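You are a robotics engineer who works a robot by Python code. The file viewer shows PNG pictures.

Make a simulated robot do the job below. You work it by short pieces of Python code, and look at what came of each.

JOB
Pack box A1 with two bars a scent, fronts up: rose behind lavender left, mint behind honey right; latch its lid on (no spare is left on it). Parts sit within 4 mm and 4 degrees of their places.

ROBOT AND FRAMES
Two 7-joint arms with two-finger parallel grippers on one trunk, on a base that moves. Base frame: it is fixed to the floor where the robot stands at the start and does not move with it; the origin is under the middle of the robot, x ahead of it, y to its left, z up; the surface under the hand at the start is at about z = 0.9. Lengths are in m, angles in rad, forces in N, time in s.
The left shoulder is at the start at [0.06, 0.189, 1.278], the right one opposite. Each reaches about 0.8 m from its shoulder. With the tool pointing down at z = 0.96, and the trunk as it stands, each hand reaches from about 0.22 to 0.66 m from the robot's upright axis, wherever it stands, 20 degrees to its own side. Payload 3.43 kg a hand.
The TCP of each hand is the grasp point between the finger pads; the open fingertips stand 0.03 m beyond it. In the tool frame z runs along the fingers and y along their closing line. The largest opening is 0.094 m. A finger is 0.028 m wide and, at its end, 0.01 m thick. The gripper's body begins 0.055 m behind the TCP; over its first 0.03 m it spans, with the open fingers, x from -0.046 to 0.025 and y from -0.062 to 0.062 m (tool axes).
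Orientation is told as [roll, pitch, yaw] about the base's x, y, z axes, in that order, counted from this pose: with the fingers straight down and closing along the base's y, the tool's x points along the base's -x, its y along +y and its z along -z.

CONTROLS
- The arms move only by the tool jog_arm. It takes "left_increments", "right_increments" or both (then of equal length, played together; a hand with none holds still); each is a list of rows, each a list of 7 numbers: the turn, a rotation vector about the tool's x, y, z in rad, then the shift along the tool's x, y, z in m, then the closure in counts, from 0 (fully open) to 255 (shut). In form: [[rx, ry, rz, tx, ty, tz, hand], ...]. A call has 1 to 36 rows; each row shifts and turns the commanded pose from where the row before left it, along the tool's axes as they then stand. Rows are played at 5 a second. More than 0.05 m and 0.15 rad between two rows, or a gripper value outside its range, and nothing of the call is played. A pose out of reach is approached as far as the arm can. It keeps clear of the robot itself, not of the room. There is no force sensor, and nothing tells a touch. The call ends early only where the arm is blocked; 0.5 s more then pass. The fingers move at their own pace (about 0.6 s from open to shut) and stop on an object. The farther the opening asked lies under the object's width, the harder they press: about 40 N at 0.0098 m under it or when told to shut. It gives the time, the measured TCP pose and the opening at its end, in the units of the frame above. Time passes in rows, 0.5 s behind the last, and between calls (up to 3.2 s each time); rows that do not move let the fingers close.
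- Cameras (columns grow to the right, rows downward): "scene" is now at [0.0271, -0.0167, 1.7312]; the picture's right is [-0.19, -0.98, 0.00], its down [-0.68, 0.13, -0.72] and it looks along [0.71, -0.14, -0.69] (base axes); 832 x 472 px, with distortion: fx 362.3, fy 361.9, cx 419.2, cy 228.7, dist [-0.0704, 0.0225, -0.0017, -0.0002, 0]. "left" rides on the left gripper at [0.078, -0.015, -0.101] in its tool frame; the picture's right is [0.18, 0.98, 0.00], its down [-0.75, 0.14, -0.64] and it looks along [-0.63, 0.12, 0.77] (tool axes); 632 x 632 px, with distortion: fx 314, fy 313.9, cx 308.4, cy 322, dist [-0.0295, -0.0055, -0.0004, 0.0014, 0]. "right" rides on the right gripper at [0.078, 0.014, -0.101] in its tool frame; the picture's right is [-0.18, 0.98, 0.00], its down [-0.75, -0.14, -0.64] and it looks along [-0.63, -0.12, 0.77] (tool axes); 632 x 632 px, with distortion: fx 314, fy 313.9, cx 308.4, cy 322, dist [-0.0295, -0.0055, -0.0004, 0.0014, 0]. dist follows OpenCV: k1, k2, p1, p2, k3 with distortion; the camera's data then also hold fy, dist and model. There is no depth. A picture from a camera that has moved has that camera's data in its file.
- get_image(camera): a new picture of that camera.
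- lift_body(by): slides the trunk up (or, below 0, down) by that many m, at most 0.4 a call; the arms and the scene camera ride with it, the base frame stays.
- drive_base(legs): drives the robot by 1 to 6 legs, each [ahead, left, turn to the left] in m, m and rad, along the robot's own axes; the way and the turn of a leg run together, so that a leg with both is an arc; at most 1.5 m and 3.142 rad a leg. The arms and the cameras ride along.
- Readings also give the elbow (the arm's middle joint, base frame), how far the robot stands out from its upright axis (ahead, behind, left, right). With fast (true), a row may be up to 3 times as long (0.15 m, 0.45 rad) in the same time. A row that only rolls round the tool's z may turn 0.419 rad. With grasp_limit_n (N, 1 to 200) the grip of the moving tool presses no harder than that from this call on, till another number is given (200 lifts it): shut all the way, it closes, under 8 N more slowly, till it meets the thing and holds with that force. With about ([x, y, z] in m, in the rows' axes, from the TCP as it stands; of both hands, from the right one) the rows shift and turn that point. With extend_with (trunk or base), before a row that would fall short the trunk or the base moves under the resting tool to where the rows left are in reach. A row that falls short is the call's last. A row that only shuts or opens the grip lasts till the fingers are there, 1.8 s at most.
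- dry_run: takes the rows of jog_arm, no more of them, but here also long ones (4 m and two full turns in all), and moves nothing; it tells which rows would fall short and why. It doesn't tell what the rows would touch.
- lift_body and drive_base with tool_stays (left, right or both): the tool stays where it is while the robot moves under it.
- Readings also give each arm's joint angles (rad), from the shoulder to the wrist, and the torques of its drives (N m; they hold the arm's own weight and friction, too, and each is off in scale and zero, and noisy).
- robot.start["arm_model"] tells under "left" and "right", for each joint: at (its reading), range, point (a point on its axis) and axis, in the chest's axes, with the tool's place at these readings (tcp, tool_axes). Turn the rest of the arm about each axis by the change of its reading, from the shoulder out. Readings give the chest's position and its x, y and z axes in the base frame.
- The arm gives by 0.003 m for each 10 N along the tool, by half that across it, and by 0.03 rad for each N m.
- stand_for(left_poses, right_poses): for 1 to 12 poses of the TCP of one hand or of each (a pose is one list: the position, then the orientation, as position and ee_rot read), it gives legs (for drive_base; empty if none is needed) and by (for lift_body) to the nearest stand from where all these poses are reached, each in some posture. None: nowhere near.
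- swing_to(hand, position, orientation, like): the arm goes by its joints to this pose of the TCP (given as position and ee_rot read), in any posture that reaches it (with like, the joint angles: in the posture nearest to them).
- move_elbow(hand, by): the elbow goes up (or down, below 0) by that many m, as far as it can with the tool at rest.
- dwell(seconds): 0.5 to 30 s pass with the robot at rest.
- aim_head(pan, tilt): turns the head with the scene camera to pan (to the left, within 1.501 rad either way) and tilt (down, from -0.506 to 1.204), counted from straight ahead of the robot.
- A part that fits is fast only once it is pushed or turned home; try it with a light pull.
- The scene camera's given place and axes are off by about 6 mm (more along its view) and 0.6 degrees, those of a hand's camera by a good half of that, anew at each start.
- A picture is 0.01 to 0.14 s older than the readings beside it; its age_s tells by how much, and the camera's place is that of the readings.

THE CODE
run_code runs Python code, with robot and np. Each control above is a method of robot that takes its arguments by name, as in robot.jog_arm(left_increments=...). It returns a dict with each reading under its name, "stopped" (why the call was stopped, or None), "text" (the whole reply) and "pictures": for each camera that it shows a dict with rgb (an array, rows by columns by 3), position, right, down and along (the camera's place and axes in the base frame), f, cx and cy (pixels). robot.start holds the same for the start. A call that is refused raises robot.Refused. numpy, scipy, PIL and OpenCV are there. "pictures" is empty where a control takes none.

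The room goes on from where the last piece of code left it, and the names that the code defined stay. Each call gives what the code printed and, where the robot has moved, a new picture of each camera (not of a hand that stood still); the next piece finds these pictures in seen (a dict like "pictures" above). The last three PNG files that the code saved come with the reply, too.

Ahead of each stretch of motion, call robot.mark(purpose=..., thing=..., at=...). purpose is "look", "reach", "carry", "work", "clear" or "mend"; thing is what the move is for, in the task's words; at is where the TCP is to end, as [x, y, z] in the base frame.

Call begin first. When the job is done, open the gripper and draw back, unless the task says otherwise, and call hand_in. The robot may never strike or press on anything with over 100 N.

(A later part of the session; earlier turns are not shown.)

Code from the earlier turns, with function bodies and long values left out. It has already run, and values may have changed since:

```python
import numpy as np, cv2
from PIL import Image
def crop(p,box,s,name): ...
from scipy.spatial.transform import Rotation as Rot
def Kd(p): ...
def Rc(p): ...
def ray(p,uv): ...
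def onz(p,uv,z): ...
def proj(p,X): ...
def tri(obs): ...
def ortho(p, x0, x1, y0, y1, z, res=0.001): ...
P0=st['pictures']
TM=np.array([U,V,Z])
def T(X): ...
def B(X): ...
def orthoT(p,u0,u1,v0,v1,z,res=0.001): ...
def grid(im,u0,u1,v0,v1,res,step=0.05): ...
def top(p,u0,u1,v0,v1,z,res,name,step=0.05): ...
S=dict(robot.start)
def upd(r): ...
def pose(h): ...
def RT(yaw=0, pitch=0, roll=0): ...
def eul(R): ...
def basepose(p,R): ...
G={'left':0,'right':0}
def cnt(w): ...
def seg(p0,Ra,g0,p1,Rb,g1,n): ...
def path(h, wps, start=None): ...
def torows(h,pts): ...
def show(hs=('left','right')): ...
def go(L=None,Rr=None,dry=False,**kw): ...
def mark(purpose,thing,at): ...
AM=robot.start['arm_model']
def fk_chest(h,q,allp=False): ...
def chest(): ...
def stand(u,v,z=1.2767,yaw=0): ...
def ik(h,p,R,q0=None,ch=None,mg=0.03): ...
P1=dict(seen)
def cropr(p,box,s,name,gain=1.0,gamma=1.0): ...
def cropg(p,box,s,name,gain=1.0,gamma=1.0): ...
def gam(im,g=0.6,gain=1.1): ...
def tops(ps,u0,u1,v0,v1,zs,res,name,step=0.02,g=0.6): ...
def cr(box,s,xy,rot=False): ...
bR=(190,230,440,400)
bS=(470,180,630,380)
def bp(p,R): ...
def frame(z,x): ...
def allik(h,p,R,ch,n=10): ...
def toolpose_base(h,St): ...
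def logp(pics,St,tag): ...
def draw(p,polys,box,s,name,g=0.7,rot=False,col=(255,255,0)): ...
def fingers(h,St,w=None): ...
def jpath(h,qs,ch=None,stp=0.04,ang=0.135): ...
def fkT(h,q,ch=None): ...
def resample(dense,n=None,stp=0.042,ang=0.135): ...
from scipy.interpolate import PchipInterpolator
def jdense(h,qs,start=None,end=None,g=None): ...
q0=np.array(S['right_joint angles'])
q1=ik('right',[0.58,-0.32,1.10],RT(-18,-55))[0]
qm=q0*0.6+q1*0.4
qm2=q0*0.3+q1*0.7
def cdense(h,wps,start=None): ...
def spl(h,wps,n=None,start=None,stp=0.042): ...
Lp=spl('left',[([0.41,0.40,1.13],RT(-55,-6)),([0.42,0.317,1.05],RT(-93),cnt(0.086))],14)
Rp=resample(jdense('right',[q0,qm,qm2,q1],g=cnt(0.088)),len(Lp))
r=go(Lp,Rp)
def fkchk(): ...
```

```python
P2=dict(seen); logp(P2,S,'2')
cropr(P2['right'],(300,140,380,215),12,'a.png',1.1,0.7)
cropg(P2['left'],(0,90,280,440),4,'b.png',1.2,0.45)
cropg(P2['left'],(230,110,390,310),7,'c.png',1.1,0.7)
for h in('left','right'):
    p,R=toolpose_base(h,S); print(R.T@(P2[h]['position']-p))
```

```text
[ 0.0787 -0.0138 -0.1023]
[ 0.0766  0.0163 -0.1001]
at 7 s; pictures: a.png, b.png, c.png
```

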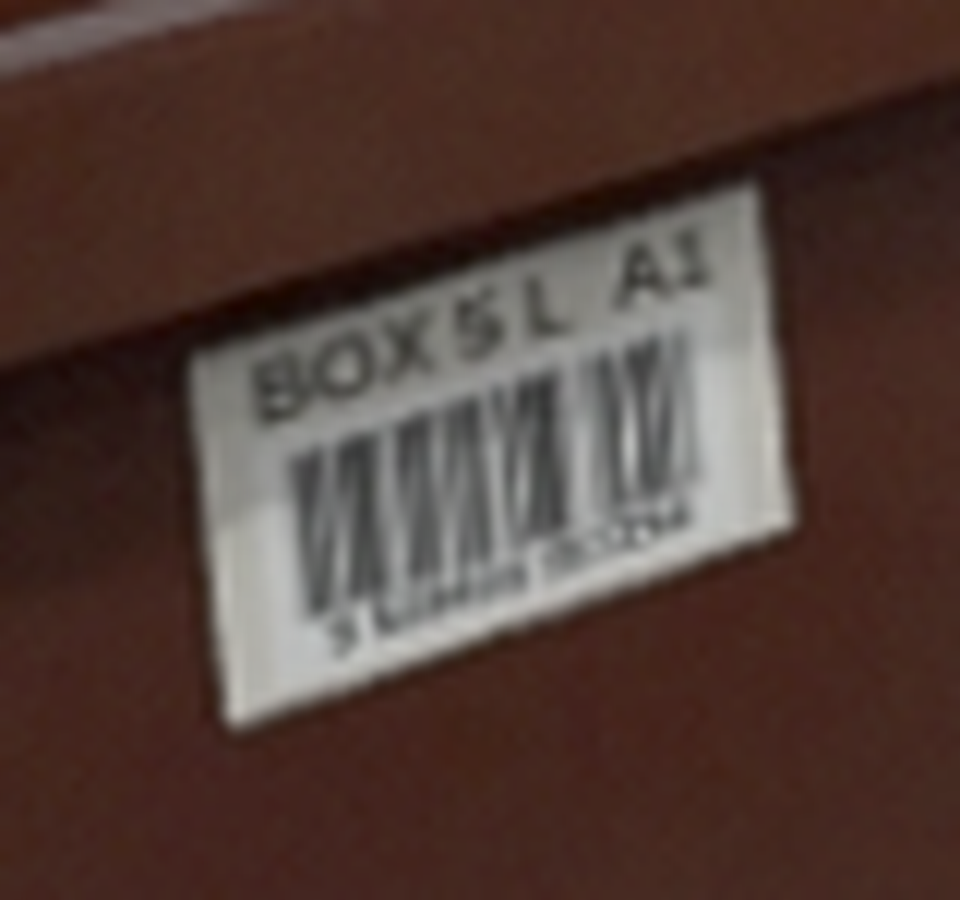

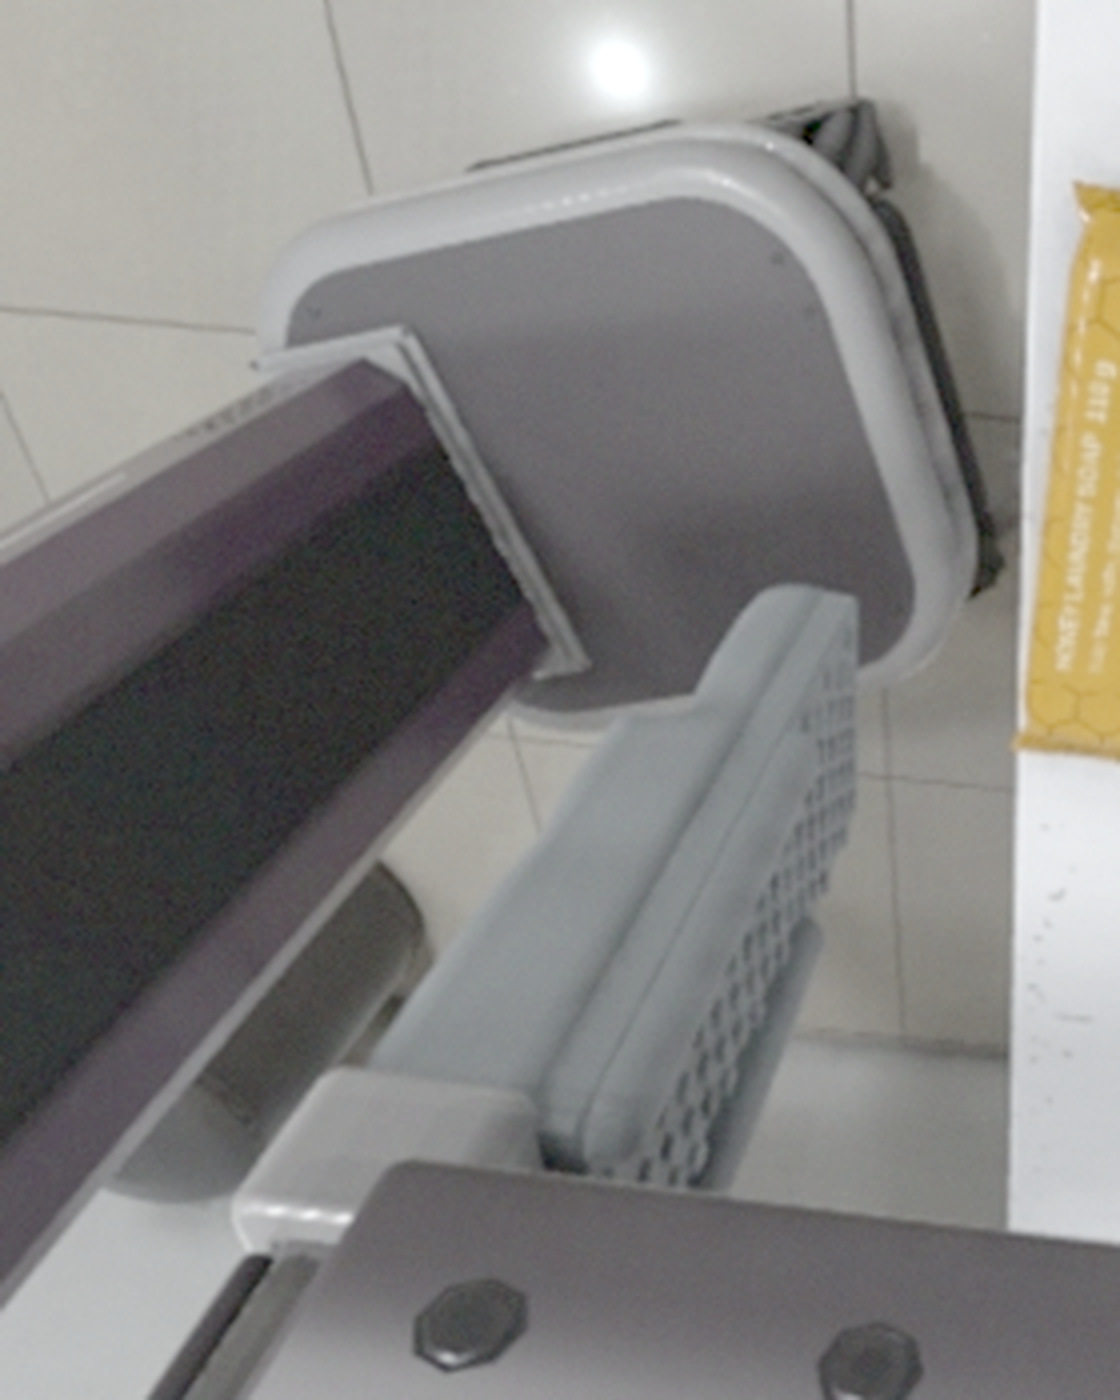

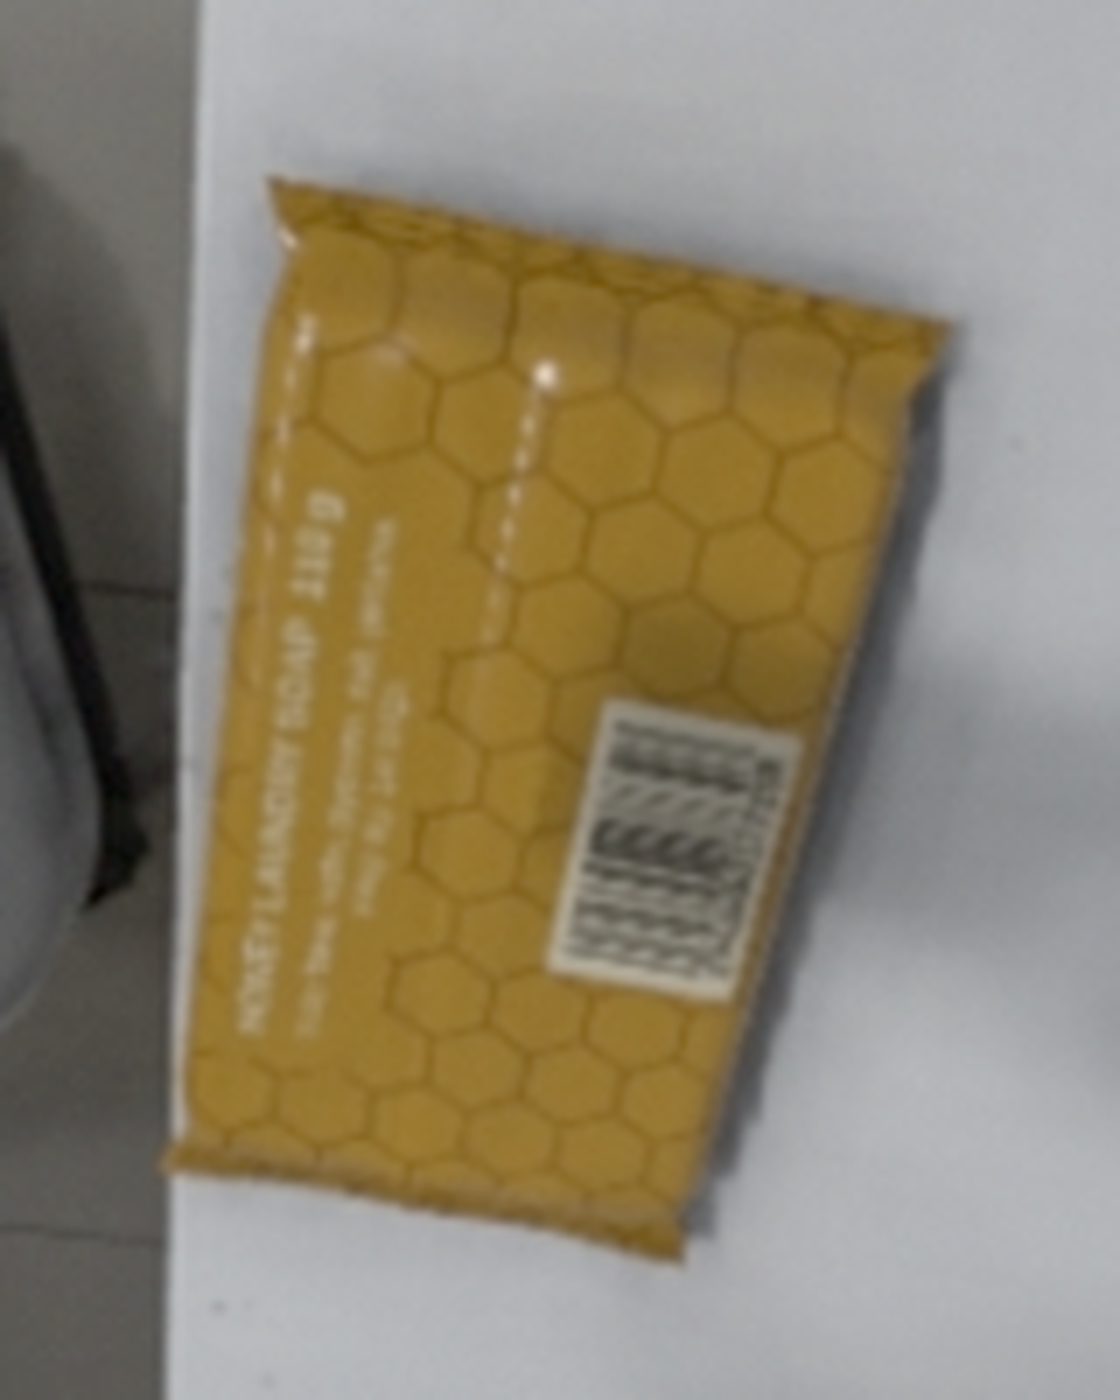

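```python
for h in('left','right'):
    for Pp in(P0,P1,P2):
        p,R=toolpose_base(h,Pp[h]['S']); print(h,R.T@(Pp[h]['position']-p),np.degrees(Rot.from_matrix(R.T@Rc(Pp[h])).as_rotvec()))
g1=robot.get_image(camera='left')['pictures']['left']; print(g1['position'],P2['left']['position'],g1['along'],P2['left']['along'])
print(P0['scene']['position'],P1['scene']['position'],P2['scene']['position'],P0['scene']['along'],P1['scene']['along'],P2['scene']['along'])
bb=(0,90,280,440)
print('column',onz(P2['left'],[cr(bb,4,(405,330)),cr(bb,4,(590,665))],0.2),onz(P2['left'],[cr(bb,4,(405,330)),cr(bb,4,(590,665))],0.3))
ims=[]
for p,b in[(P0['left'],(235,160,395,320)),(P1['left'],(0,0,160,160)),(P0['right'],(500,190,632,322)),(P1['scene'],(275,320,345,390))]:
    im=gam(p['rgb'],0.7)[b[1]:b[3],b[0]:b[2]]; ims.append(cv2.resize(im,(800,800),interpolation=cv2.INTER_CUBIC))
Image.fromarray(np.vstack([np.hstack(ims[:2]),np.hstack(ims[2:])])).save('a.png')
```

```text
left [ 0.0772 -0.0138 -0.1011] [-33.3453 -27.4741  75.9775]
left [ 0.0761 -0.0133 -0.1004] [-33.0207 -27.6042  75.9163]
left [ 0.0787 -0.0138 -0.1023] [-33.2898 -27.569   75.8655]
right [ 0.0757  0.0151 -0.1015] [-28.9197 -34.9911  96.0136]
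right [ 0.0758  0.0143 -0.0983] [-28.9588 -34.8247  95.9161]
right [ 0.0766  0.0163 -0.1001] [-29.0294 -34.9973  95.938 ]
[0.5084 0.2627 1.1573] [0.5084 0.2627 1.1573] [-0.1043 -0.6356 -0.765 ] [-0.1043 -0.6356 -0.765 ]
[ 0.0271 -0.0167  1.7312] [ 0.0274 -0.0164  1.7312] [ 0.028  -0.0179  1.7312] [ 0.7081 -0.1381 -0.6925] [ 0.7079 -0.1382 -0.6926] [ 0.7077 -0.1377 -0.693 ]
column [[-0.129   0.1218  0.2   ]
 [-0.1222 -0.1548  0.2   ]] [[-0.0624  0.1365  0.3   ]
 [-0.0563 -0.1111  0.3   ]]
at 7 s; pictures: a.png
```

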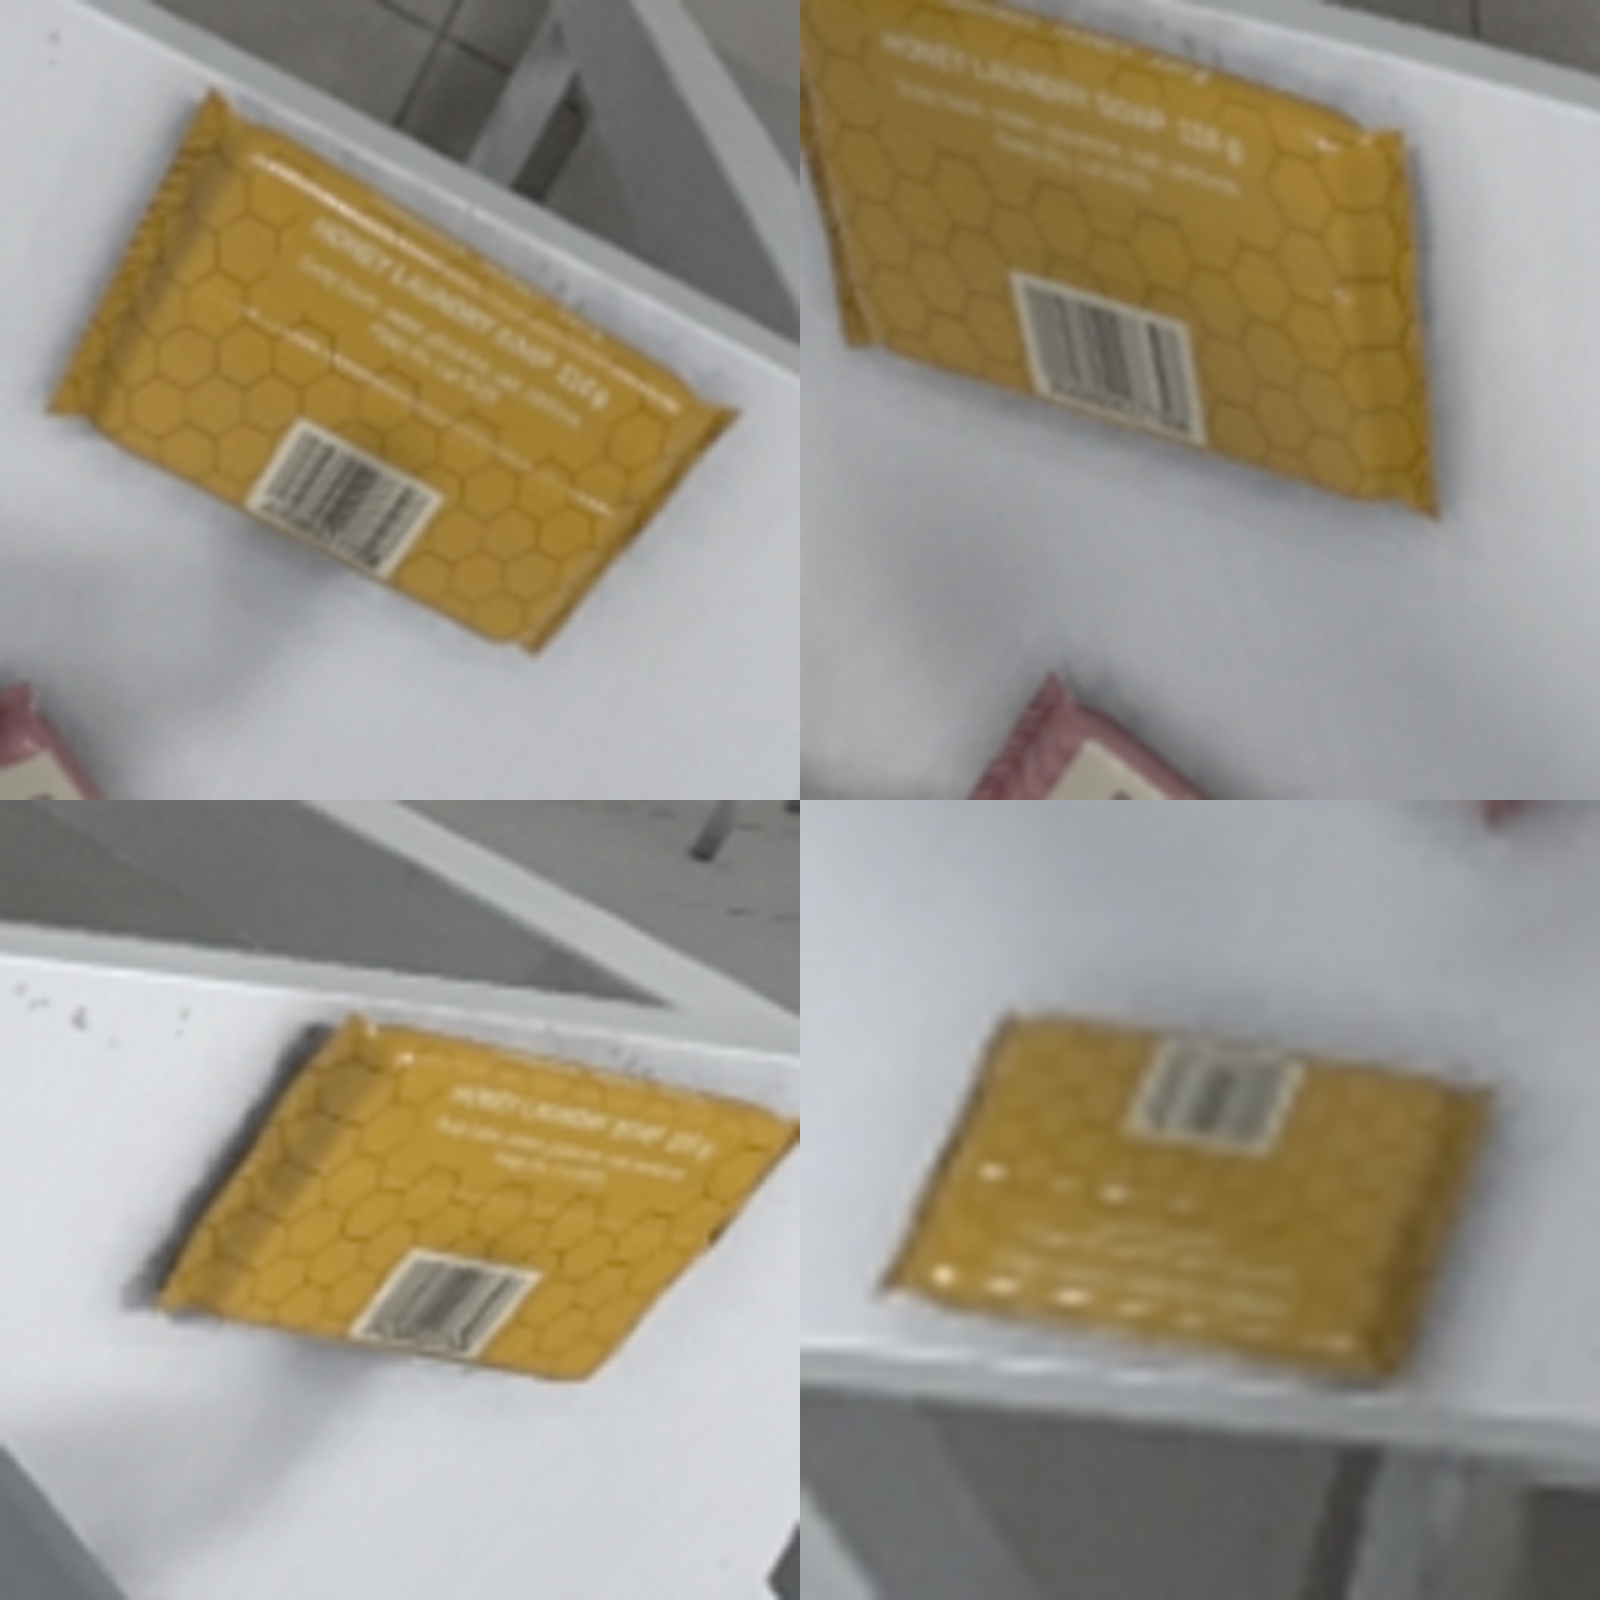

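```python
OBS={}
def ob(name,p,uv): OBS.setdefault(name,[]).append((p,np.array(uv,float)))
def obs(p,box,s,d,rot=False,pre=''):
    for k,v in d.items(): ob(pre+k,p,cr(box,s,v,rot))
obs(P0['left'],(235,160,395,320),5,dict(A=(215,90),B=(742,410),C=(535,657),D=(48,412),b1=(298,420),b2=(443,497),b3=(387,577),b4=(247,503)),pre='h')
obs(P1['left'],(0,0,160,160),5,dict(B=(603,131),C=(640,521),D=(47,348),b1=(212,272),b2=(388,325),b3=(405,445),b4=(238,398)),pre='h')
obs(P0['right'],(500,190,632,322),800/132,dict(A=(355,213),D=(157,510),b1=(412,449),b2=(542,474),b3=(473,559),b4=(350,535)),pre='h')
obs(P1['scene'],(275,320,345,390),800/70,dict(B=(75,493),D=(698,290),C=(208,213),b1=(468,358),b2=(325,337),b3=(365,238),b4=(505,260)),pre='h')
obs(P2['left'],(230,110,390,310),7,dict(B=(270,178),C=(952,324),D=(685,1263),A=(162,1167),b2=(608,700),b3=(801,736),b4=(728,999),b1=(549,969)),pre='h')
obs(P1['right'],bR,6,dict(BL=(768,672),BR=(938,640)),True,'lab')
obs(P2['right'],(300,140,380,215),12,dict(BL=(230,730),BR=(796,527)),True,'lab')
obs(P1['scene'],bS,6,dict(BL=(503,455)),False,'lab')
# automatic matches on plane-rectified views
def handmask(p):
    m=np.full(p['rgb'].shape[:2],255,'u1')
    if p['cam']=='scene': return m
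    w=p['S'][p['cam']+'_gripper_width']; pp,R=toolpose_base(p['cam'],p['S'])
    for s in(1,-1):
        pts=np.array([[x,s*(w/2+y),z] for x in(-.02,.02) for y in(-.003,.02) for z in(-.056,.034)])@R.T+pp
        cv2.fillConvexPoly(m,cv2.convexHull(proj(p,pts).astype('i4')),0)
    poly=[(0,365),(632,425),(632,632),(0,632)] if p['cam']=='left' else [(0,410),(632,335),(632,632),(0,632)]
    cv2.fillConvexPoly(m,np.array(poly,'i4'),0); return m
sift=cv2.SIFT_create(contrastThreshold=0.015)
RG=(0.36,1.0,-0.52,0.95); RES=0.001; ZR=0.93
def feats(p):
    if 'ft' in p: return p['ft']
    im=orthoT(p,*RG,ZR,RES); q=dict(p); q['rgb']=handmask(p); m=(orthoT(q,*RG,ZR,RES)>250).astype('u1')*255; m=cv2.erode(m,np.ones((9,9),'u1'))
    gr=cv2.GaussianBlur(cv2.cvtColor(gam(im,0.7),cv2.COLOR_RGB2GRAY),(0,0),0.8)
    kp=sift.detect(gr,m); seenp=set(); k2=[]
    for k in kp:
        key=(round(k.pt[0],1),round(k.pt[1],1))
        if key not in seenp and k.size<14: seenp.add(key); k.angle=0; k2.append(k)
    kp,d=sift.compute(gr,k2)
    xy=np.array([k.pt for k in kp]); W=B(np.c_[RG[1]-xy[:,1]*RES,RG[3]-xy[:,0]*RES,np.full(len(xy),ZR)])
    p['ft']=(proj(p,W),W,d); return p['ft']
def match(a,b,tol=5):
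    ua,Wa,da=feats(a); ub,Wb,db=feats(b); out=[]
    ms=cv2.BFMatcher().knnMatch(da,db,k=2)
    for m,n in ms:
        if m.distance<0.72*n.distance and np.linalg.norm(Wa[m.queryIdx]-Wb[m.trainIdx])<0.12:
            X,e=tri([(a,ua[m.queryIdx]),(b,ub[m.trainIdx])])
            if np.abs(e).max()<tol and 0.87<X[2]<1.06: out.append((m.queryIdx,m.trainIdx))
    return out
def tracks(views,pairs=None):
    par={}
    def find(x):
        while par.setdefault(x,x)!=x: x=par[x]
        return x
    for i in range(len(views)):
        for j in range(i+1,len(views)):
            if np.linalg.norm(views[i]['position']-views[j]['position'])<0.03: continue
            m=match(views[i],views[j]); 
            if len(m)>=5:
                for a,b in m: par[find((i,a))]=find((j,b))
            print(len(m),end=' ')
    gs={}
    for k in list(par): gs.setdefault(find(k),[]).append(k)
    return [[(views[i],feats(views[i])[0][a]) for i,a in g] for g in gs.values() if len(g)==len({i for i,_ in g})]
views=[P1['scene'],P0['left'],P1['left'],P2['left'],P0['right'],P1['right']]
TR=tracks(views); print(len(TR))
```

```text
57 70 25 59 43 41 59 48 2 101 19 0 27 2 43 357
at 7 s; pictures: none, as the robot has not moved
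```

```python
from scipy.sparse import lil_matrix
CAL={k:np.zeros(6) for k in('scene','left','right')}
def cal(p,c=None):
    c=CAL[p['cam']] if c is None else c; q=dict(p); R=Rc(p)
    q['position']=np.array(p['position'])+R@c[:3]; R2=R@Rot.from_rotvec(c[3:]).as_matrix()
    q['right'],q['down'],q['along']=R2.T; q.pop('ft',None); return q
def BA(trs,sig=0.6,vs=(0.0005,0.0008),extra=None):
    vl=[];vi={}
    for t in trs:
        for p,_ in t:
            if id(p) not in vi: vi[id(p)]=len(vl); vl.append(p)
    cams=['scene','left','right']; O=[(k,vi[id(p)],ray(p,[uv])[0]@Rc(p)) for k,t in enumerate(trs) for p,uv in t]
    pk=np.array([o[0] for o in O]); pv=np.array([o[1] for o in O]); nr=np.array([o[2] for o in O]); n2=nr[:,:2]/nr[:,2:]
    Rv=np.array([Rc(p) for p in vl]); Pv=np.array([p['position'] for p in vl]); cv_=np.array([cams.index(p['cam']) for p in vl]); fv=np.array([p['f'] for p in vl])
    X0=np.array([tri([(cal(p),uv) for p,uv in t])[0] for t in trs]); nv=len(vl)
    pri=np.array([[.005,.005,.008,.008,.008,.008],[.003,.003,.004,.005,.005,.005],[.003,.003,.004,.005,.005,.005]])
    vp=np.array([vs[0]]*3+[vs[1]]*3)
    def f(x):
        c=x[:18].reshape(3,6); d=x[18:18+6*nv].reshape(nv,6); X=x[18+6*nv:].reshape(-1,3); cc=c[cv_]+d
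        P=Pv+np.einsum('nij,nj->ni',Rv,cc[:,:3]); R=Rv@Rot.from_rotvec(cc[:,3:]).as_matrix()
        y=np.einsum('nji,nj->ni',R[pv],X[pk]-P[pv]); e=(y[:,:2]/y[:,2:]-n2)*fv[pv][:,None]/sig
        m=np.linalg.norm(e,axis=1,keepdims=True)+1e-9; e=e*np.sqrt(2.25*np.log1p(m*m/2.25))/m
        return np.r_[e.ravel(),(c/pri).ravel(),(d/vp).ravel(),(extra(c) if extra else [])]
    x0=np.r_[np.array([CAL[k] for k in cams]).ravel(),np.zeros(6*nv),X0.ravel()]; m=len(f(x0))
    J=lil_matrix((m,len(x0)))
    for i in range(len(O)):
        for rr in(2*i,2*i+1):
            J[rr,6*cv_[pv[i]]:6*cv_[pv[i]]+6]=1; J[rr,18+6*pv[i]:24+6*pv[i]]=1; J[rr,18+6*nv+3*pk[i]:21+6*nv+3*pk[i]]=1
    for i in range(18+6*nv): J[2*len(O)+i,i]=1
    for i in range(2*len(O)+18+6*nv,m): J[i,:18]=1
    from scipy.optimize._numdiff import approx_derivative,group_columns
    from scipy.sparse.linalg import spsolve
    from scipy.sparse import diags
    Js=J.tocsr(); gr=group_columns(Js); x=x0; lam=1e-4; r=f(x)
    for it in range(25):
        A=approx_derivative(f,x,method='2-point',abs_step=1e-7,sparsity=(Js,gr)); H=(A.T@A).tocsc(); g=A.T@r
        dx=-spsolve(H+lam*diags(H.diagonal()+1.),g); r2=f(x+dx)
        if r2@r2<r@r:
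            done=r@r-r2@r2<1e-2; x=x+dx; r=r2; lam/=5
            if done: break
        else: lam*=10
    e=np.linalg.norm(r[:2*len(O)].reshape(-1,2),axis=1)*sig; print('median px',np.median(e),'90%',np.percentile(e,90),len(O))
    c=x[:18].reshape(3,6)
    cov=spsolve(H+1e-9*diags(H.diagonal()+1),np.eye(len(x))[:,:18])[:18]; sd=np.sqrt(np.diag(cov)).reshape(3,6)
    for k,ci,s in zip(cams,c,sd): CAL[k]=ci; print(k,np.round(ci[:3]*1e3,1),np.round(np.degrees(ci[3:]),2),'+-',np.round(s[:3]*1e3,1),np.round(np.degrees(s[3:]),2))
    return x[18+6*nv:].reshape(-1,3),x[18:18+6*nv].reshape(nv,6),vl
X,dv,vl=BA(list(OBS.values())+TR)
for k,x in zip(OBS,X): print(k,T(x))
XT=T(X[len(OBS):]); print(np.sort(XT[:,2])[:40])
```

```text
median px 0.13019330214622044 90% 0.4469920565616762 853
scene [ 3.9 -1.1 -2.2] [-0.07  0.11  0.38] +- [2.2 2.7 1.9] [0.16 0.13 0.1 ]
left [-0.6 -2.7  1.6] [-0.08 -0.04  0.01] +- [0.6 1.3 1.4] [0.09 0.09 0.08]
right [2.7 1.5 1.7] [ 0.26 -0.   -0.08] +- [1.6 1.8 1.5] [0.17 0.15 0.09]
hA [0.3812 0.2412 0.9119]
hB [0.3893 0.3549 0.9117]
hC [0.4581 0.35   0.9086]
hD [0.4496 0.236  0.9132]
hb1 [0.4264 0.2787 0.9185]
hb2 [0.4285 0.311  0.9185]
hb3 [0.4499 0.3094 0.9186]
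hb4 [0.4478 0.2775 0.9187]
labBL [ 0.7272 -0.3219  0.987 ]
labBR [ 0.7301 -0.3649  0.9863]
[0.8787 0.8828 0.883  0.8836 0.8847 0.8873 0.8896 0.89   0.8905 0.8906 0.8913 0.8917 0.8917 0.8919 0.892  0.892  0.8921 0.8921 0.8922 0.8925 0.8925
 0.8927 0.8934 0.8935 0.8935 0.8935 0.8946 0.895  0.8951 0.8954 0.8967 0.898  0.9003 0.9011 0.9028 0.903  0.9031 0.9034 0.9036 0.9038]
at 7 s; pictures: none, as the robot has not moved
```

```python
m=(XT[:,2]<0.912)&(XT[:,1]<0.48)
print(XT[m][np.argsort(XT[m][:,0])])
m=(XT[:,0]<0.46)&(XT[:,1]>0.24)&(XT[:,1]<0.36); print(np.sort(XT[m][:,2]))
for h,Pp in (('left',P0['left']),('right',P0['right'])):
    C=np.array(robot.start['chest axes']).T; p=np.array(robot.start['chest position'])+C@np.array(AM[h]['tcp']); R=C@np.array(AM[h]['tool_axes']).T
    print(h,p,R.T@(Pp['position']-p))
    for Pq in(P0,P1,P2):
        St=Pq[h]['S']; C=np.array(St['chest axes']).T; a,b=fk_chest(h,St[h+'_joint angles']); p=np.array(St['chest position'])+C@a; R=C@b
        print('   ',R.T@(Pq[h]['position']-p),np.degrees(Rot.from_matrix(R.T@Rc(Pq[h])).as_rotvec()))
```

```text
[[ 0.3888  0.1563  0.9028]
 [ 0.3897  0.1823  0.9034]
 [ 0.3909  0.3298  0.883 ]
 [ 0.3919  0.1922  0.9031]
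 [ 0.3941  0.3019  0.9094]
 [ 0.3942  0.2991  0.8896]
 [ 0.3967  0.1348  0.9038]
 [ 0.4001  0.1489  0.903 ]
 [ 0.4091  0.3522  0.9091]
 [ 0.4178  0.3402  0.9111]
 [ 0.4222  0.2545  0.8935]
 [ 0.4388  0.2532  0.8906]
 [ 0.4567  0.3113  0.9041]
 [ 0.5042 -0.0335  0.9094]
 [ 0.5153 -0.0266  0.9093]
 [ 0.5287 -0.0146  0.9108]
 [ 0.5771  0.232   0.892 ]
 [ 0.5892  0.3158  0.9098]
 [ 0.5992  0.3977  0.9043]
 [ 0.6009  0.3359  0.9092]
 [ 0.6206  0.3823  0.9003]
 [ 0.63    0.2831  0.908 ]
 [ 0.6361  0.299   0.9076]
 [ 0.6442 -0.4556  0.9118]
 [ 0.6599  0.2671  0.9036]
 [ 0.6779 -0.1612  0.8954]
 [ 0.9206  0.4292  0.9119]]
[0.883  0.8896 0.8906 0.8935 0.9041 0.9091 0.9094 0.9111 0.9139 0.9145 0.918  0.918  0.918  0.9182 0.9183 0.9183 0.9183 0.9184 0.9184 0.9184 0.9184
 0.9184 0.9184 0.9185 0.9185 0.9185 0.9185 0.9185 0.9186 0.9186 0.9186 0.9186 0.9186 0.9186 0.9186 0.9187 0.9187 0.9187 0.9187 0.9188 0.9188 0.9188
 0.919  0.919  0.919  0.919  0.919  0.9191 0.9192 0.9195 0.9195 0.9195 0.9196 0.9196 0.9215 0.9386]
left [0.4316 0.1497 1.0944] [ 0.0752 -0.0138 -0.1008]
    [ 0.0755 -0.0139 -0.1005] [-33.0813 -27.329   76.0151]
    [ 0.0758 -0.0132 -0.0993] [-33.1486 -27.5998  75.9245]
    [ 0.0785 -0.0128 -0.1004] [-33.0909 -27.6574  75.8656]
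right [ 0.3094 -0.1596  1.1676] [ 0.0745  0.0143 -0.1016]
    [ 0.0751  0.0146 -0.1015] [-28.8039 -34.7527  96.0815]
    [ 0.0734  0.0144 -0.0986] [-28.9455 -34.8706  95.9552]
    [ 0.0784  0.0161 -0.0982] [-28.8442 -34.8246  95.9262]
at 7 s; pictures: none, as the robot has not moved
```

```python
for p,d in zip(vl,dv): print(p['cam'],p['tag'],np.round(d[:3]*1e3,2),np.round(np.degrees(d[3:]),3))
def truth0(h):
    C=np.array(robot.start['chest axes']).T; return T(np.array(robot.start['chest position'])+C@np.array(AM[h]['tcp'])),TM@C@np.array(AM[h]['tool_axes']).T
def meas(h,St): 
    p,R=toolpose_base(h,St); return T(p),TM@R
INT={'left':[(np.array([0.38,0.54,1.2]),RT(5,-15)),Lp[-1][:2]],'right':[(np.array([0.50,-0.30,1.24]),RT(0,-10)),Rp[-1][:2]]}
CMD={}
for h in('left','right'):
    p,R=truth0(h); print(h)
    for i,Pq in enumerate((P0,P1,P2)):
        pm,Rm=meas(h,Pq[h]['S'])
        print('  mount',np.round(1e3*R.T@(T(Pq[h]['position'])-p),1),np.round(np.degrees(Rot.from_matrix(R.T@TM@Rc(Pq[h])).as_rotvec()),2),'read-cmd',np.round((pm-p)*1e3,1),np.round(np.degrees(Rot.from_matrix(Rm@R.T).as_rotvec()),2))
        if i<2:
            pi,Ri=INT[h][i]; p,R=p+R@Rm.T@(pi-pm),R@Rm.T@Ri
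    CMD[h]=(p,R)
print([ (Pq['scene']['S']['chest position'],Pq['scene']['S']['robot x, y, heading']) for Pq in(P0,P1,P2)])
```

```text
left 0 [ 0.17  0.04 -0.29] [-0.008  0.01  -0.02 ]
right 0 [-0.07 -0.13  0.05] [ 0.009 -0.006 -0.01 ]
left 2 [ 0.03 -0.42  0.4 ] [ 0.009 -0.021  0.033]
left 1 [-0.22  0.29 -0.07] [-0.003  0.01  -0.014]
scene 1 [ 0.04 -0.01 -0.01] [-0.001  0.001  0.004]
right 1 [ 0.23  0.16 -0.03] [-0.002  0.01   0.009]
right 2 [-0.08  0.01  0.  ] [-0.001 -0.003 -0.001]
left
  mount [  75.2  -13.8 -100.8] [-33.16 -27.44  75.97] read-cmd [ 1.8  0.3 -0.5] [-0.15  0.09  0.  ]
  mount [ 78.8 -12.9 -97.2] [-33.19 -27.57  75.93] read-cmd [-1.7  0.5 -3.6] [ 0.14 -0.07  0.05]
  mount [  78.9  -12.4 -103.4] [-33.13 -27.78  76.03] read-cmd [0.8 0.  1.1] [-0.02  0.17 -0.24]
right
  mount [  74.5   14.3 -101.6] [-28.94 -34.85  96.07] read-cmd [ 1.2 -0.3 -0. ] [ 0.09  0.1  -0.01]
  mount [ 74.9  17.2 -98.4] [-29.05 -34.79  95.85] read-cmd [1.  3.  0.3] [ 0.03 -0.04  0.09]
  mount [ 75.7  14.5 -99.7] [-28.85 -34.69  95.98] read-cmd [ 0.4 -1.8 -0.1] [0.11 0.27 0.1 ]
[([0.001, 0.0005, 1.2767], [-0.0006, 0.0005, -0.003]), ([0.0012, 0.0007, 1.2767], [-0.0006, 0.0005, -0.003]), ([0.0023, -0.001, 1.2782], [-0.0006, 0.0005, -0.003])]
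at 7 s; pictures: none, as the robot has not moved
```

```python
MNT={}
for h,sg in(('left',-1),('right',1)):
    Rm=Rot.from_matrix(np.array([toolpose_base(h,Pq[h]['S'])[1].T@Rc(Pq[h]) for Pq in(P0,P1,P2)])).mean().as_matrix()
    MNT[h]=(np.array([0.0775,sg*0.0143,-0.101]),Rm)
def campose(p):
    t,Rm=MNT[p['cam']]; R=Rc(p)@Rm.T; return T(np.array(p['position'])-R@t),TM@R
for h in('left','right'):
    p,R=campose(P0[h]); R=truth0(h)[1]
    for i,Pq in enumerate((P0,P1,P2)):
        pm,Rm=meas(h,Pq[h]['S']); pa,Ra=campose(Pq[h]); print(h,'act-cmd',np.round((pa-p)*1e3,1),np.round(np.degrees(Rot.from_matrix(Ra@R.T).as_rotvec()),2))
        if i<2:
            pi,Ri=INT[h][i]; p,R=p+R@Rm.T@(pi-pm),R@Rm.T@Ri
    CMD[h]=(p,R)
def pose(h): return CMD[h]
NTAG=[3]; CUR={}; ACT={}; ERRS=[]
def snap(cams):
    pics={c:robot.get_image(camera=c)['pictures'][c] for c in cams}; logp(pics,S,str(NTAG[0])); NTAG[0]+=1
    for c,p in pics.items():
        CUR[c]=p
        if c!='scene': ACT[c]=campose(p)
    return pics
def rep(h):
    pa,Ra=ACT[h]; p,R=CMD[h]; pm,Rm=meas(h,S); ERRS.append((h,Ra.T@(pm-pa),Rot.from_matrix(Ra.T@Rm).as_rotvec()))
    print(h,'at',pa,'ypr',np.round(eul(Ra),1),'act-cmd',np.round((pa-p)*1e3,1),np.round(np.degrees(Rot.from_matrix(Ra@R.T).as_rotvec()),2),'read-act',np.round((pm-pa)*1e3,1),'w',S[h+'_gripper_width'],'q',S[h+'_joint angles'])
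def go(L=None,Rr=None,dry=False,**kw):
    P={k:list(v) for k,v in(('left',L),('right',Rr)) if v}
    n=max(len(v) for v in P.values())
    for k in P: P[k]=P[k]+[P[k][-1]]*(n-len(P[k]))
    rows={k:torows(k,v) for k,v in P.items()}
    if dry:
        ok=True
        if n<=36:
            r=robot.dry_run(**{k+'_increments':v for k,v in rows.items()}); print(n,r['text'][:700]); return 'fall short' not in r['text']
        idx=np.unique(np.round(np.linspace(0,n-1,36)).astype(int))
        r=robot.dry_run(**{k+'_increments':torows(k,[P[k][i] for i in idx]) for k in P}); print(n,r['text'][:700]); return 'fall short' not in r['text']
    stopped=False
    for i in range(0,n,36):
        r=upd(robot.jog_arm(**{k+'_increments':v[i:i+36] for k,v in rows.items()},**kw))
        if r['stopped']: print('STOPPED',r['stopped']); print(r['text']); stopped=True; break
    snap(list(P))
    for k in P:
        G[k]=P[k][-1][2]; CMD[k]=ACT[k] if stopped else P[k][-1][:2]; rep(k)
    if stopped: raise RuntimeError('stopped')
    return r
def grip(h,w,**kw):
    p,R=CMD[h]; pts=[(p,R,cnt(w))]; return go(*((pts,None) if h=='left' else (None,pts)),**kw)
Rg=RT(-94.1); pg=np.array([0.4196,0.2955,0.9355])+0.022*Rg[:,0]
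mark('reach','honey bar',pg)
Lp=path('left',[(pg+[0,0,0.025],Rg,None,0.035),(pg,None,None,0.013)])
go(Lp);
```

```text
left act-cmd [0. 0. 0.] [-0.01  0.12 -0.02]
left act-cmd [-2.3  0.2 -3.7] [-0.02 -0.   -0.03]
left act-cmd [-0.4  0.   2.8] [-0.08  0.15 -0.19]
right act-cmd [0. 0. 0.] [ 0.05  0.09 -0.08]
right act-cmd [ 0.3  2.4 -2.6] [0.07 0.03 0.17]
right act-cmd [-0.5 -1.1 -0.2] [0.08 0.2  0.1 ]
left at [0.4213 0.3181 0.944 ] ypr [-94.2   0.    1.8] act-cmd [0.2 0.6 8.5] [-0.09 -1.78 -0.13] read-act [ 0.5 -0.2  0.5] w 0.0858 q [-0.002, 0.885, 0.459, 1.367, 0.028, 0.401, -1.955]
at 9 s; pictures: scene, left
```

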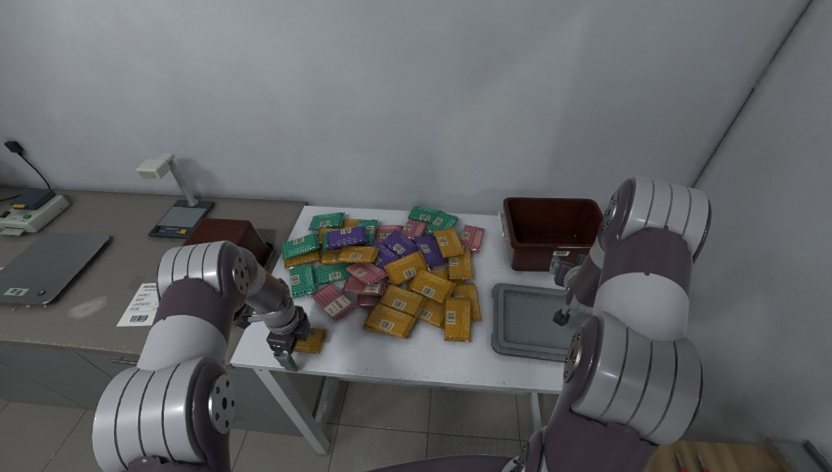

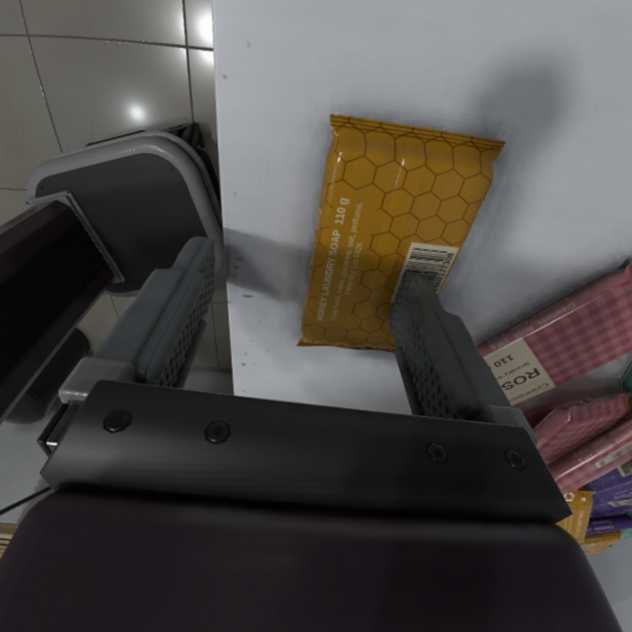

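```python
p=cal(CUR['left'])
c=T(onz(p,[(331,115),(505,142),(297.5,345)],0.911)); print(c)
print('edge',T(onz(p,[(215,10),(233,380)],0.903)))
top(p,0.36,0.54,0.2,0.4,0.912,0.00025,'a.png',0.02)
crop(seen['scene'],(250,290,360,390),8,'b.png')
```

```text
[[0.4225 0.3841 0.911 ]
 [0.4896 0.3833 0.911 ]
 [0.4209 0.27   0.911 ]]
edge [[0.3818 0.4086 0.903 ]
 [0.3808 0.2254 0.903 ]]
at 9 s; pictures: a.png, b.png
```

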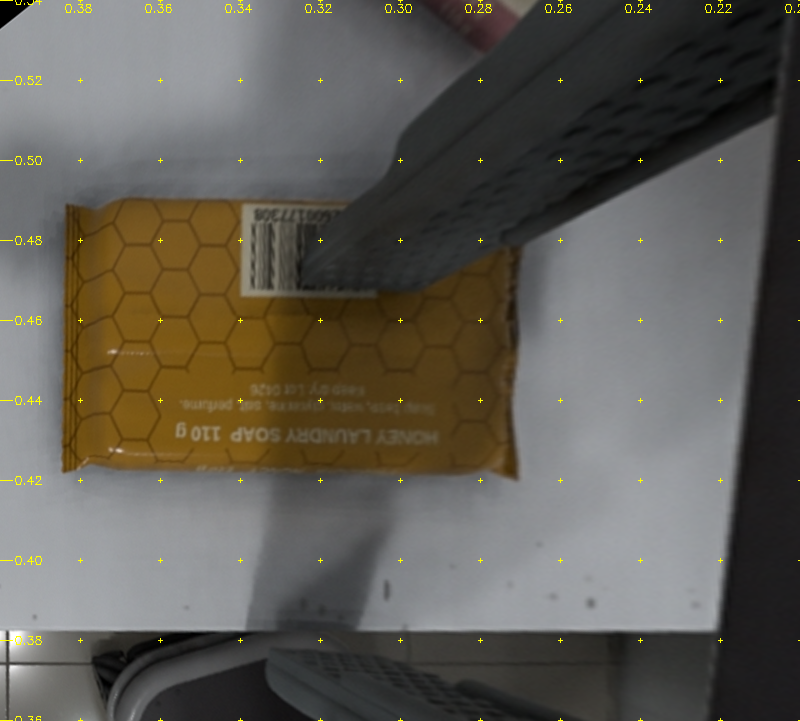

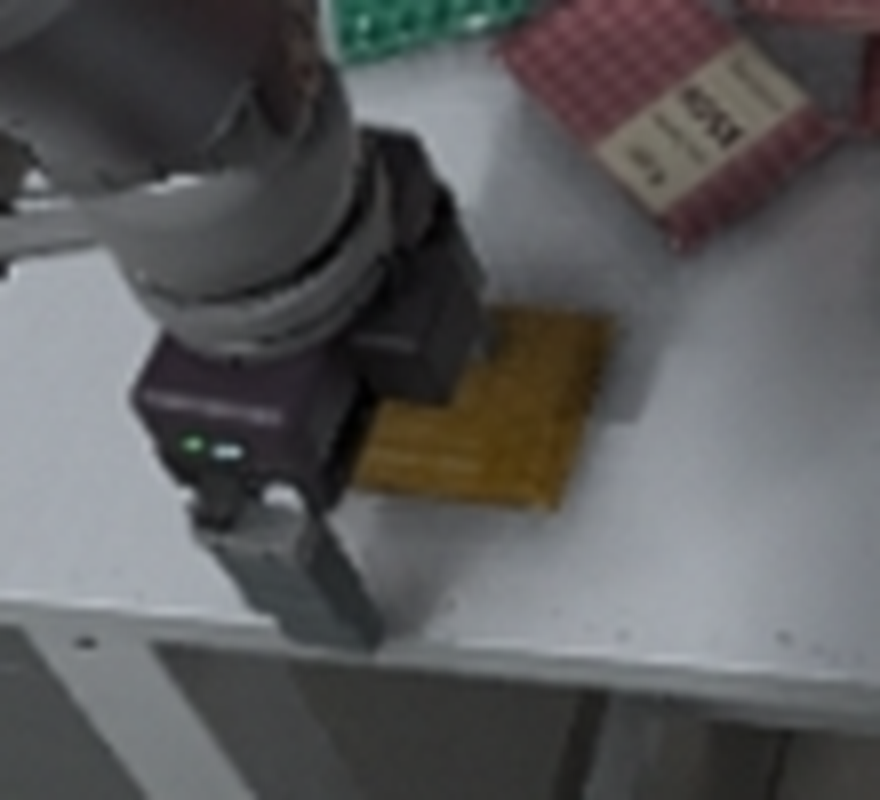

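```python
Rg=RT(-90.7); pg=np.array([0.4553,0.3267,0.9345])+0.022*Rg[:,0]
mark('mend','honey bar',pg)
p0,_=CMD['left']
Lp=path('left',[(p0+[0,0,0.026],None,None,0.014),(pg+[0,0,0.032],Rg,None,0.025)])
go(Lp)
p=cal(CUR['left']); top(p,0.36,0.54,0.2,0.42,0.912,0.00025,'a.png',0.02)
```

```text
left at [0.4556 0.3487 0.9659] ypr [-90.7  -0.3  -0.2] act-cmd [ 0.1  0.  -0.6] [-0.27  0.24 -0.01] read-act [ 0.6 -1.3 -0.8] w 0.0858 q [0.035, 0.962, 0.354, 1.222, 0.005, 0.606, -1.908]
at 11 s; pictures: scene, left, a.png
```

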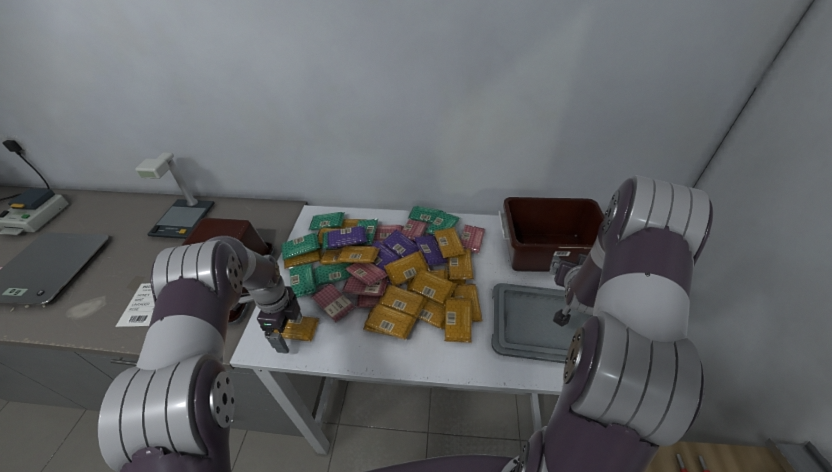

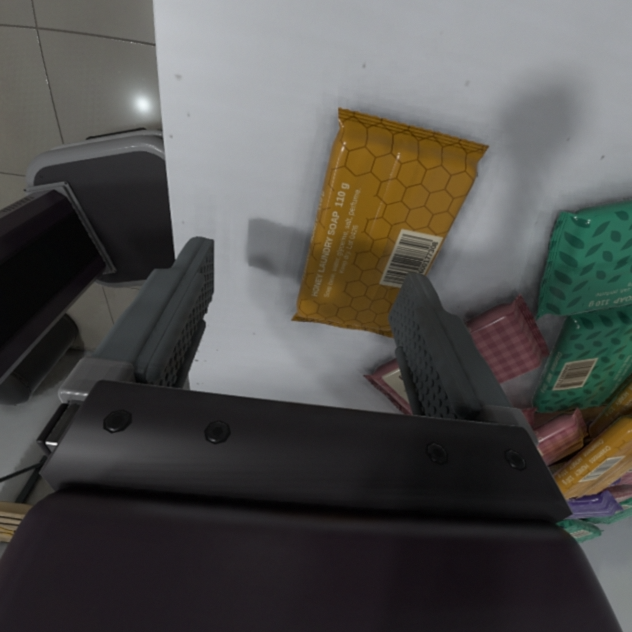

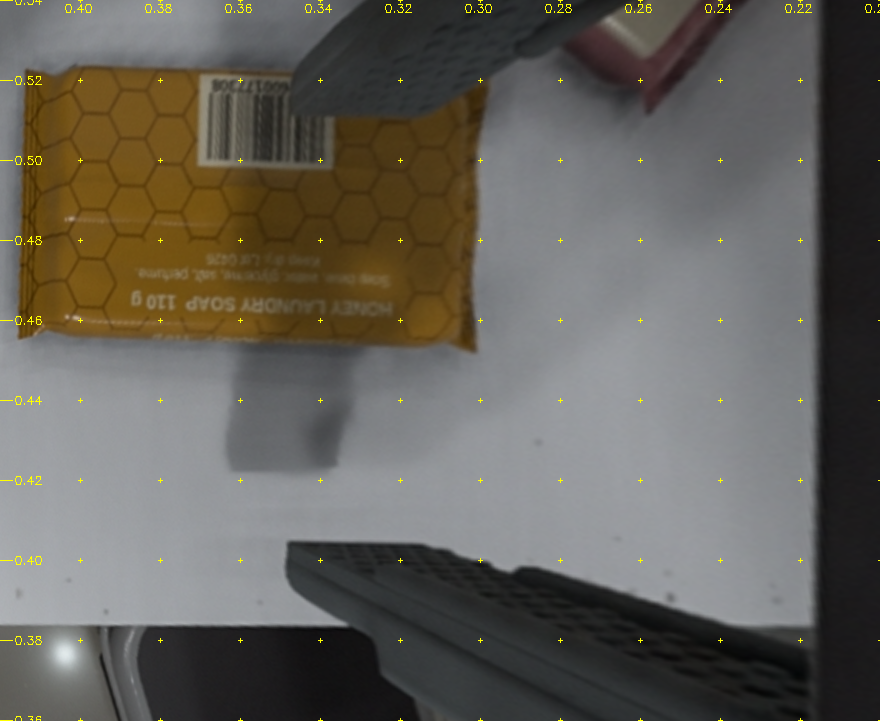

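```python
a=CUR['left']; b=seen['left']; c=robot.get_image(camera='left')['pictures']['left']
def dif(a,b): 
    d=np.abs(cv2.GaussianBlur(a['rgb'].astype('f4'),(0,0),1)-cv2.GaussianBlur(b['rgb'].astype('f4'),(0,0),1)).max(2); return d
print((dif(a,b)>25).sum(),(dif(a,c)>25).sum())
d=dif(P1['scene'],seen['scene']); im=np.hstack([P1['scene']['rgb'][190:390,230:520],seen['scene']['rgb'][190:390,230:520],np.repeat(np.clip(d*4,0,255).astype('u1')[190:390,230:520,None],3,2)])
Image.fromarray(cv2.resize(im,None,fx=2,fy=2,interpolation=cv2.INTER_CUBIC)).save('b.png')
p=cal(a); print(T(onz(p,[(339,108),(488.5,146.5),(291.5,319)],0.911)))
top(p,0.42,0.62,0.22,0.46,0.912,0.00025,'a.png',0.02)
print(S['left_joint torques'])
```

```text
0 0
[[0.4559 0.4153 0.911 ]
 [0.5234 0.4133 0.911 ]
 [0.4523 0.3011 0.911 ]]
[-0.67, -22.88, -6.58, -3.01, 0.07, 0.07, 0.06]
at 11 s; pictures: b.png, a.png
```

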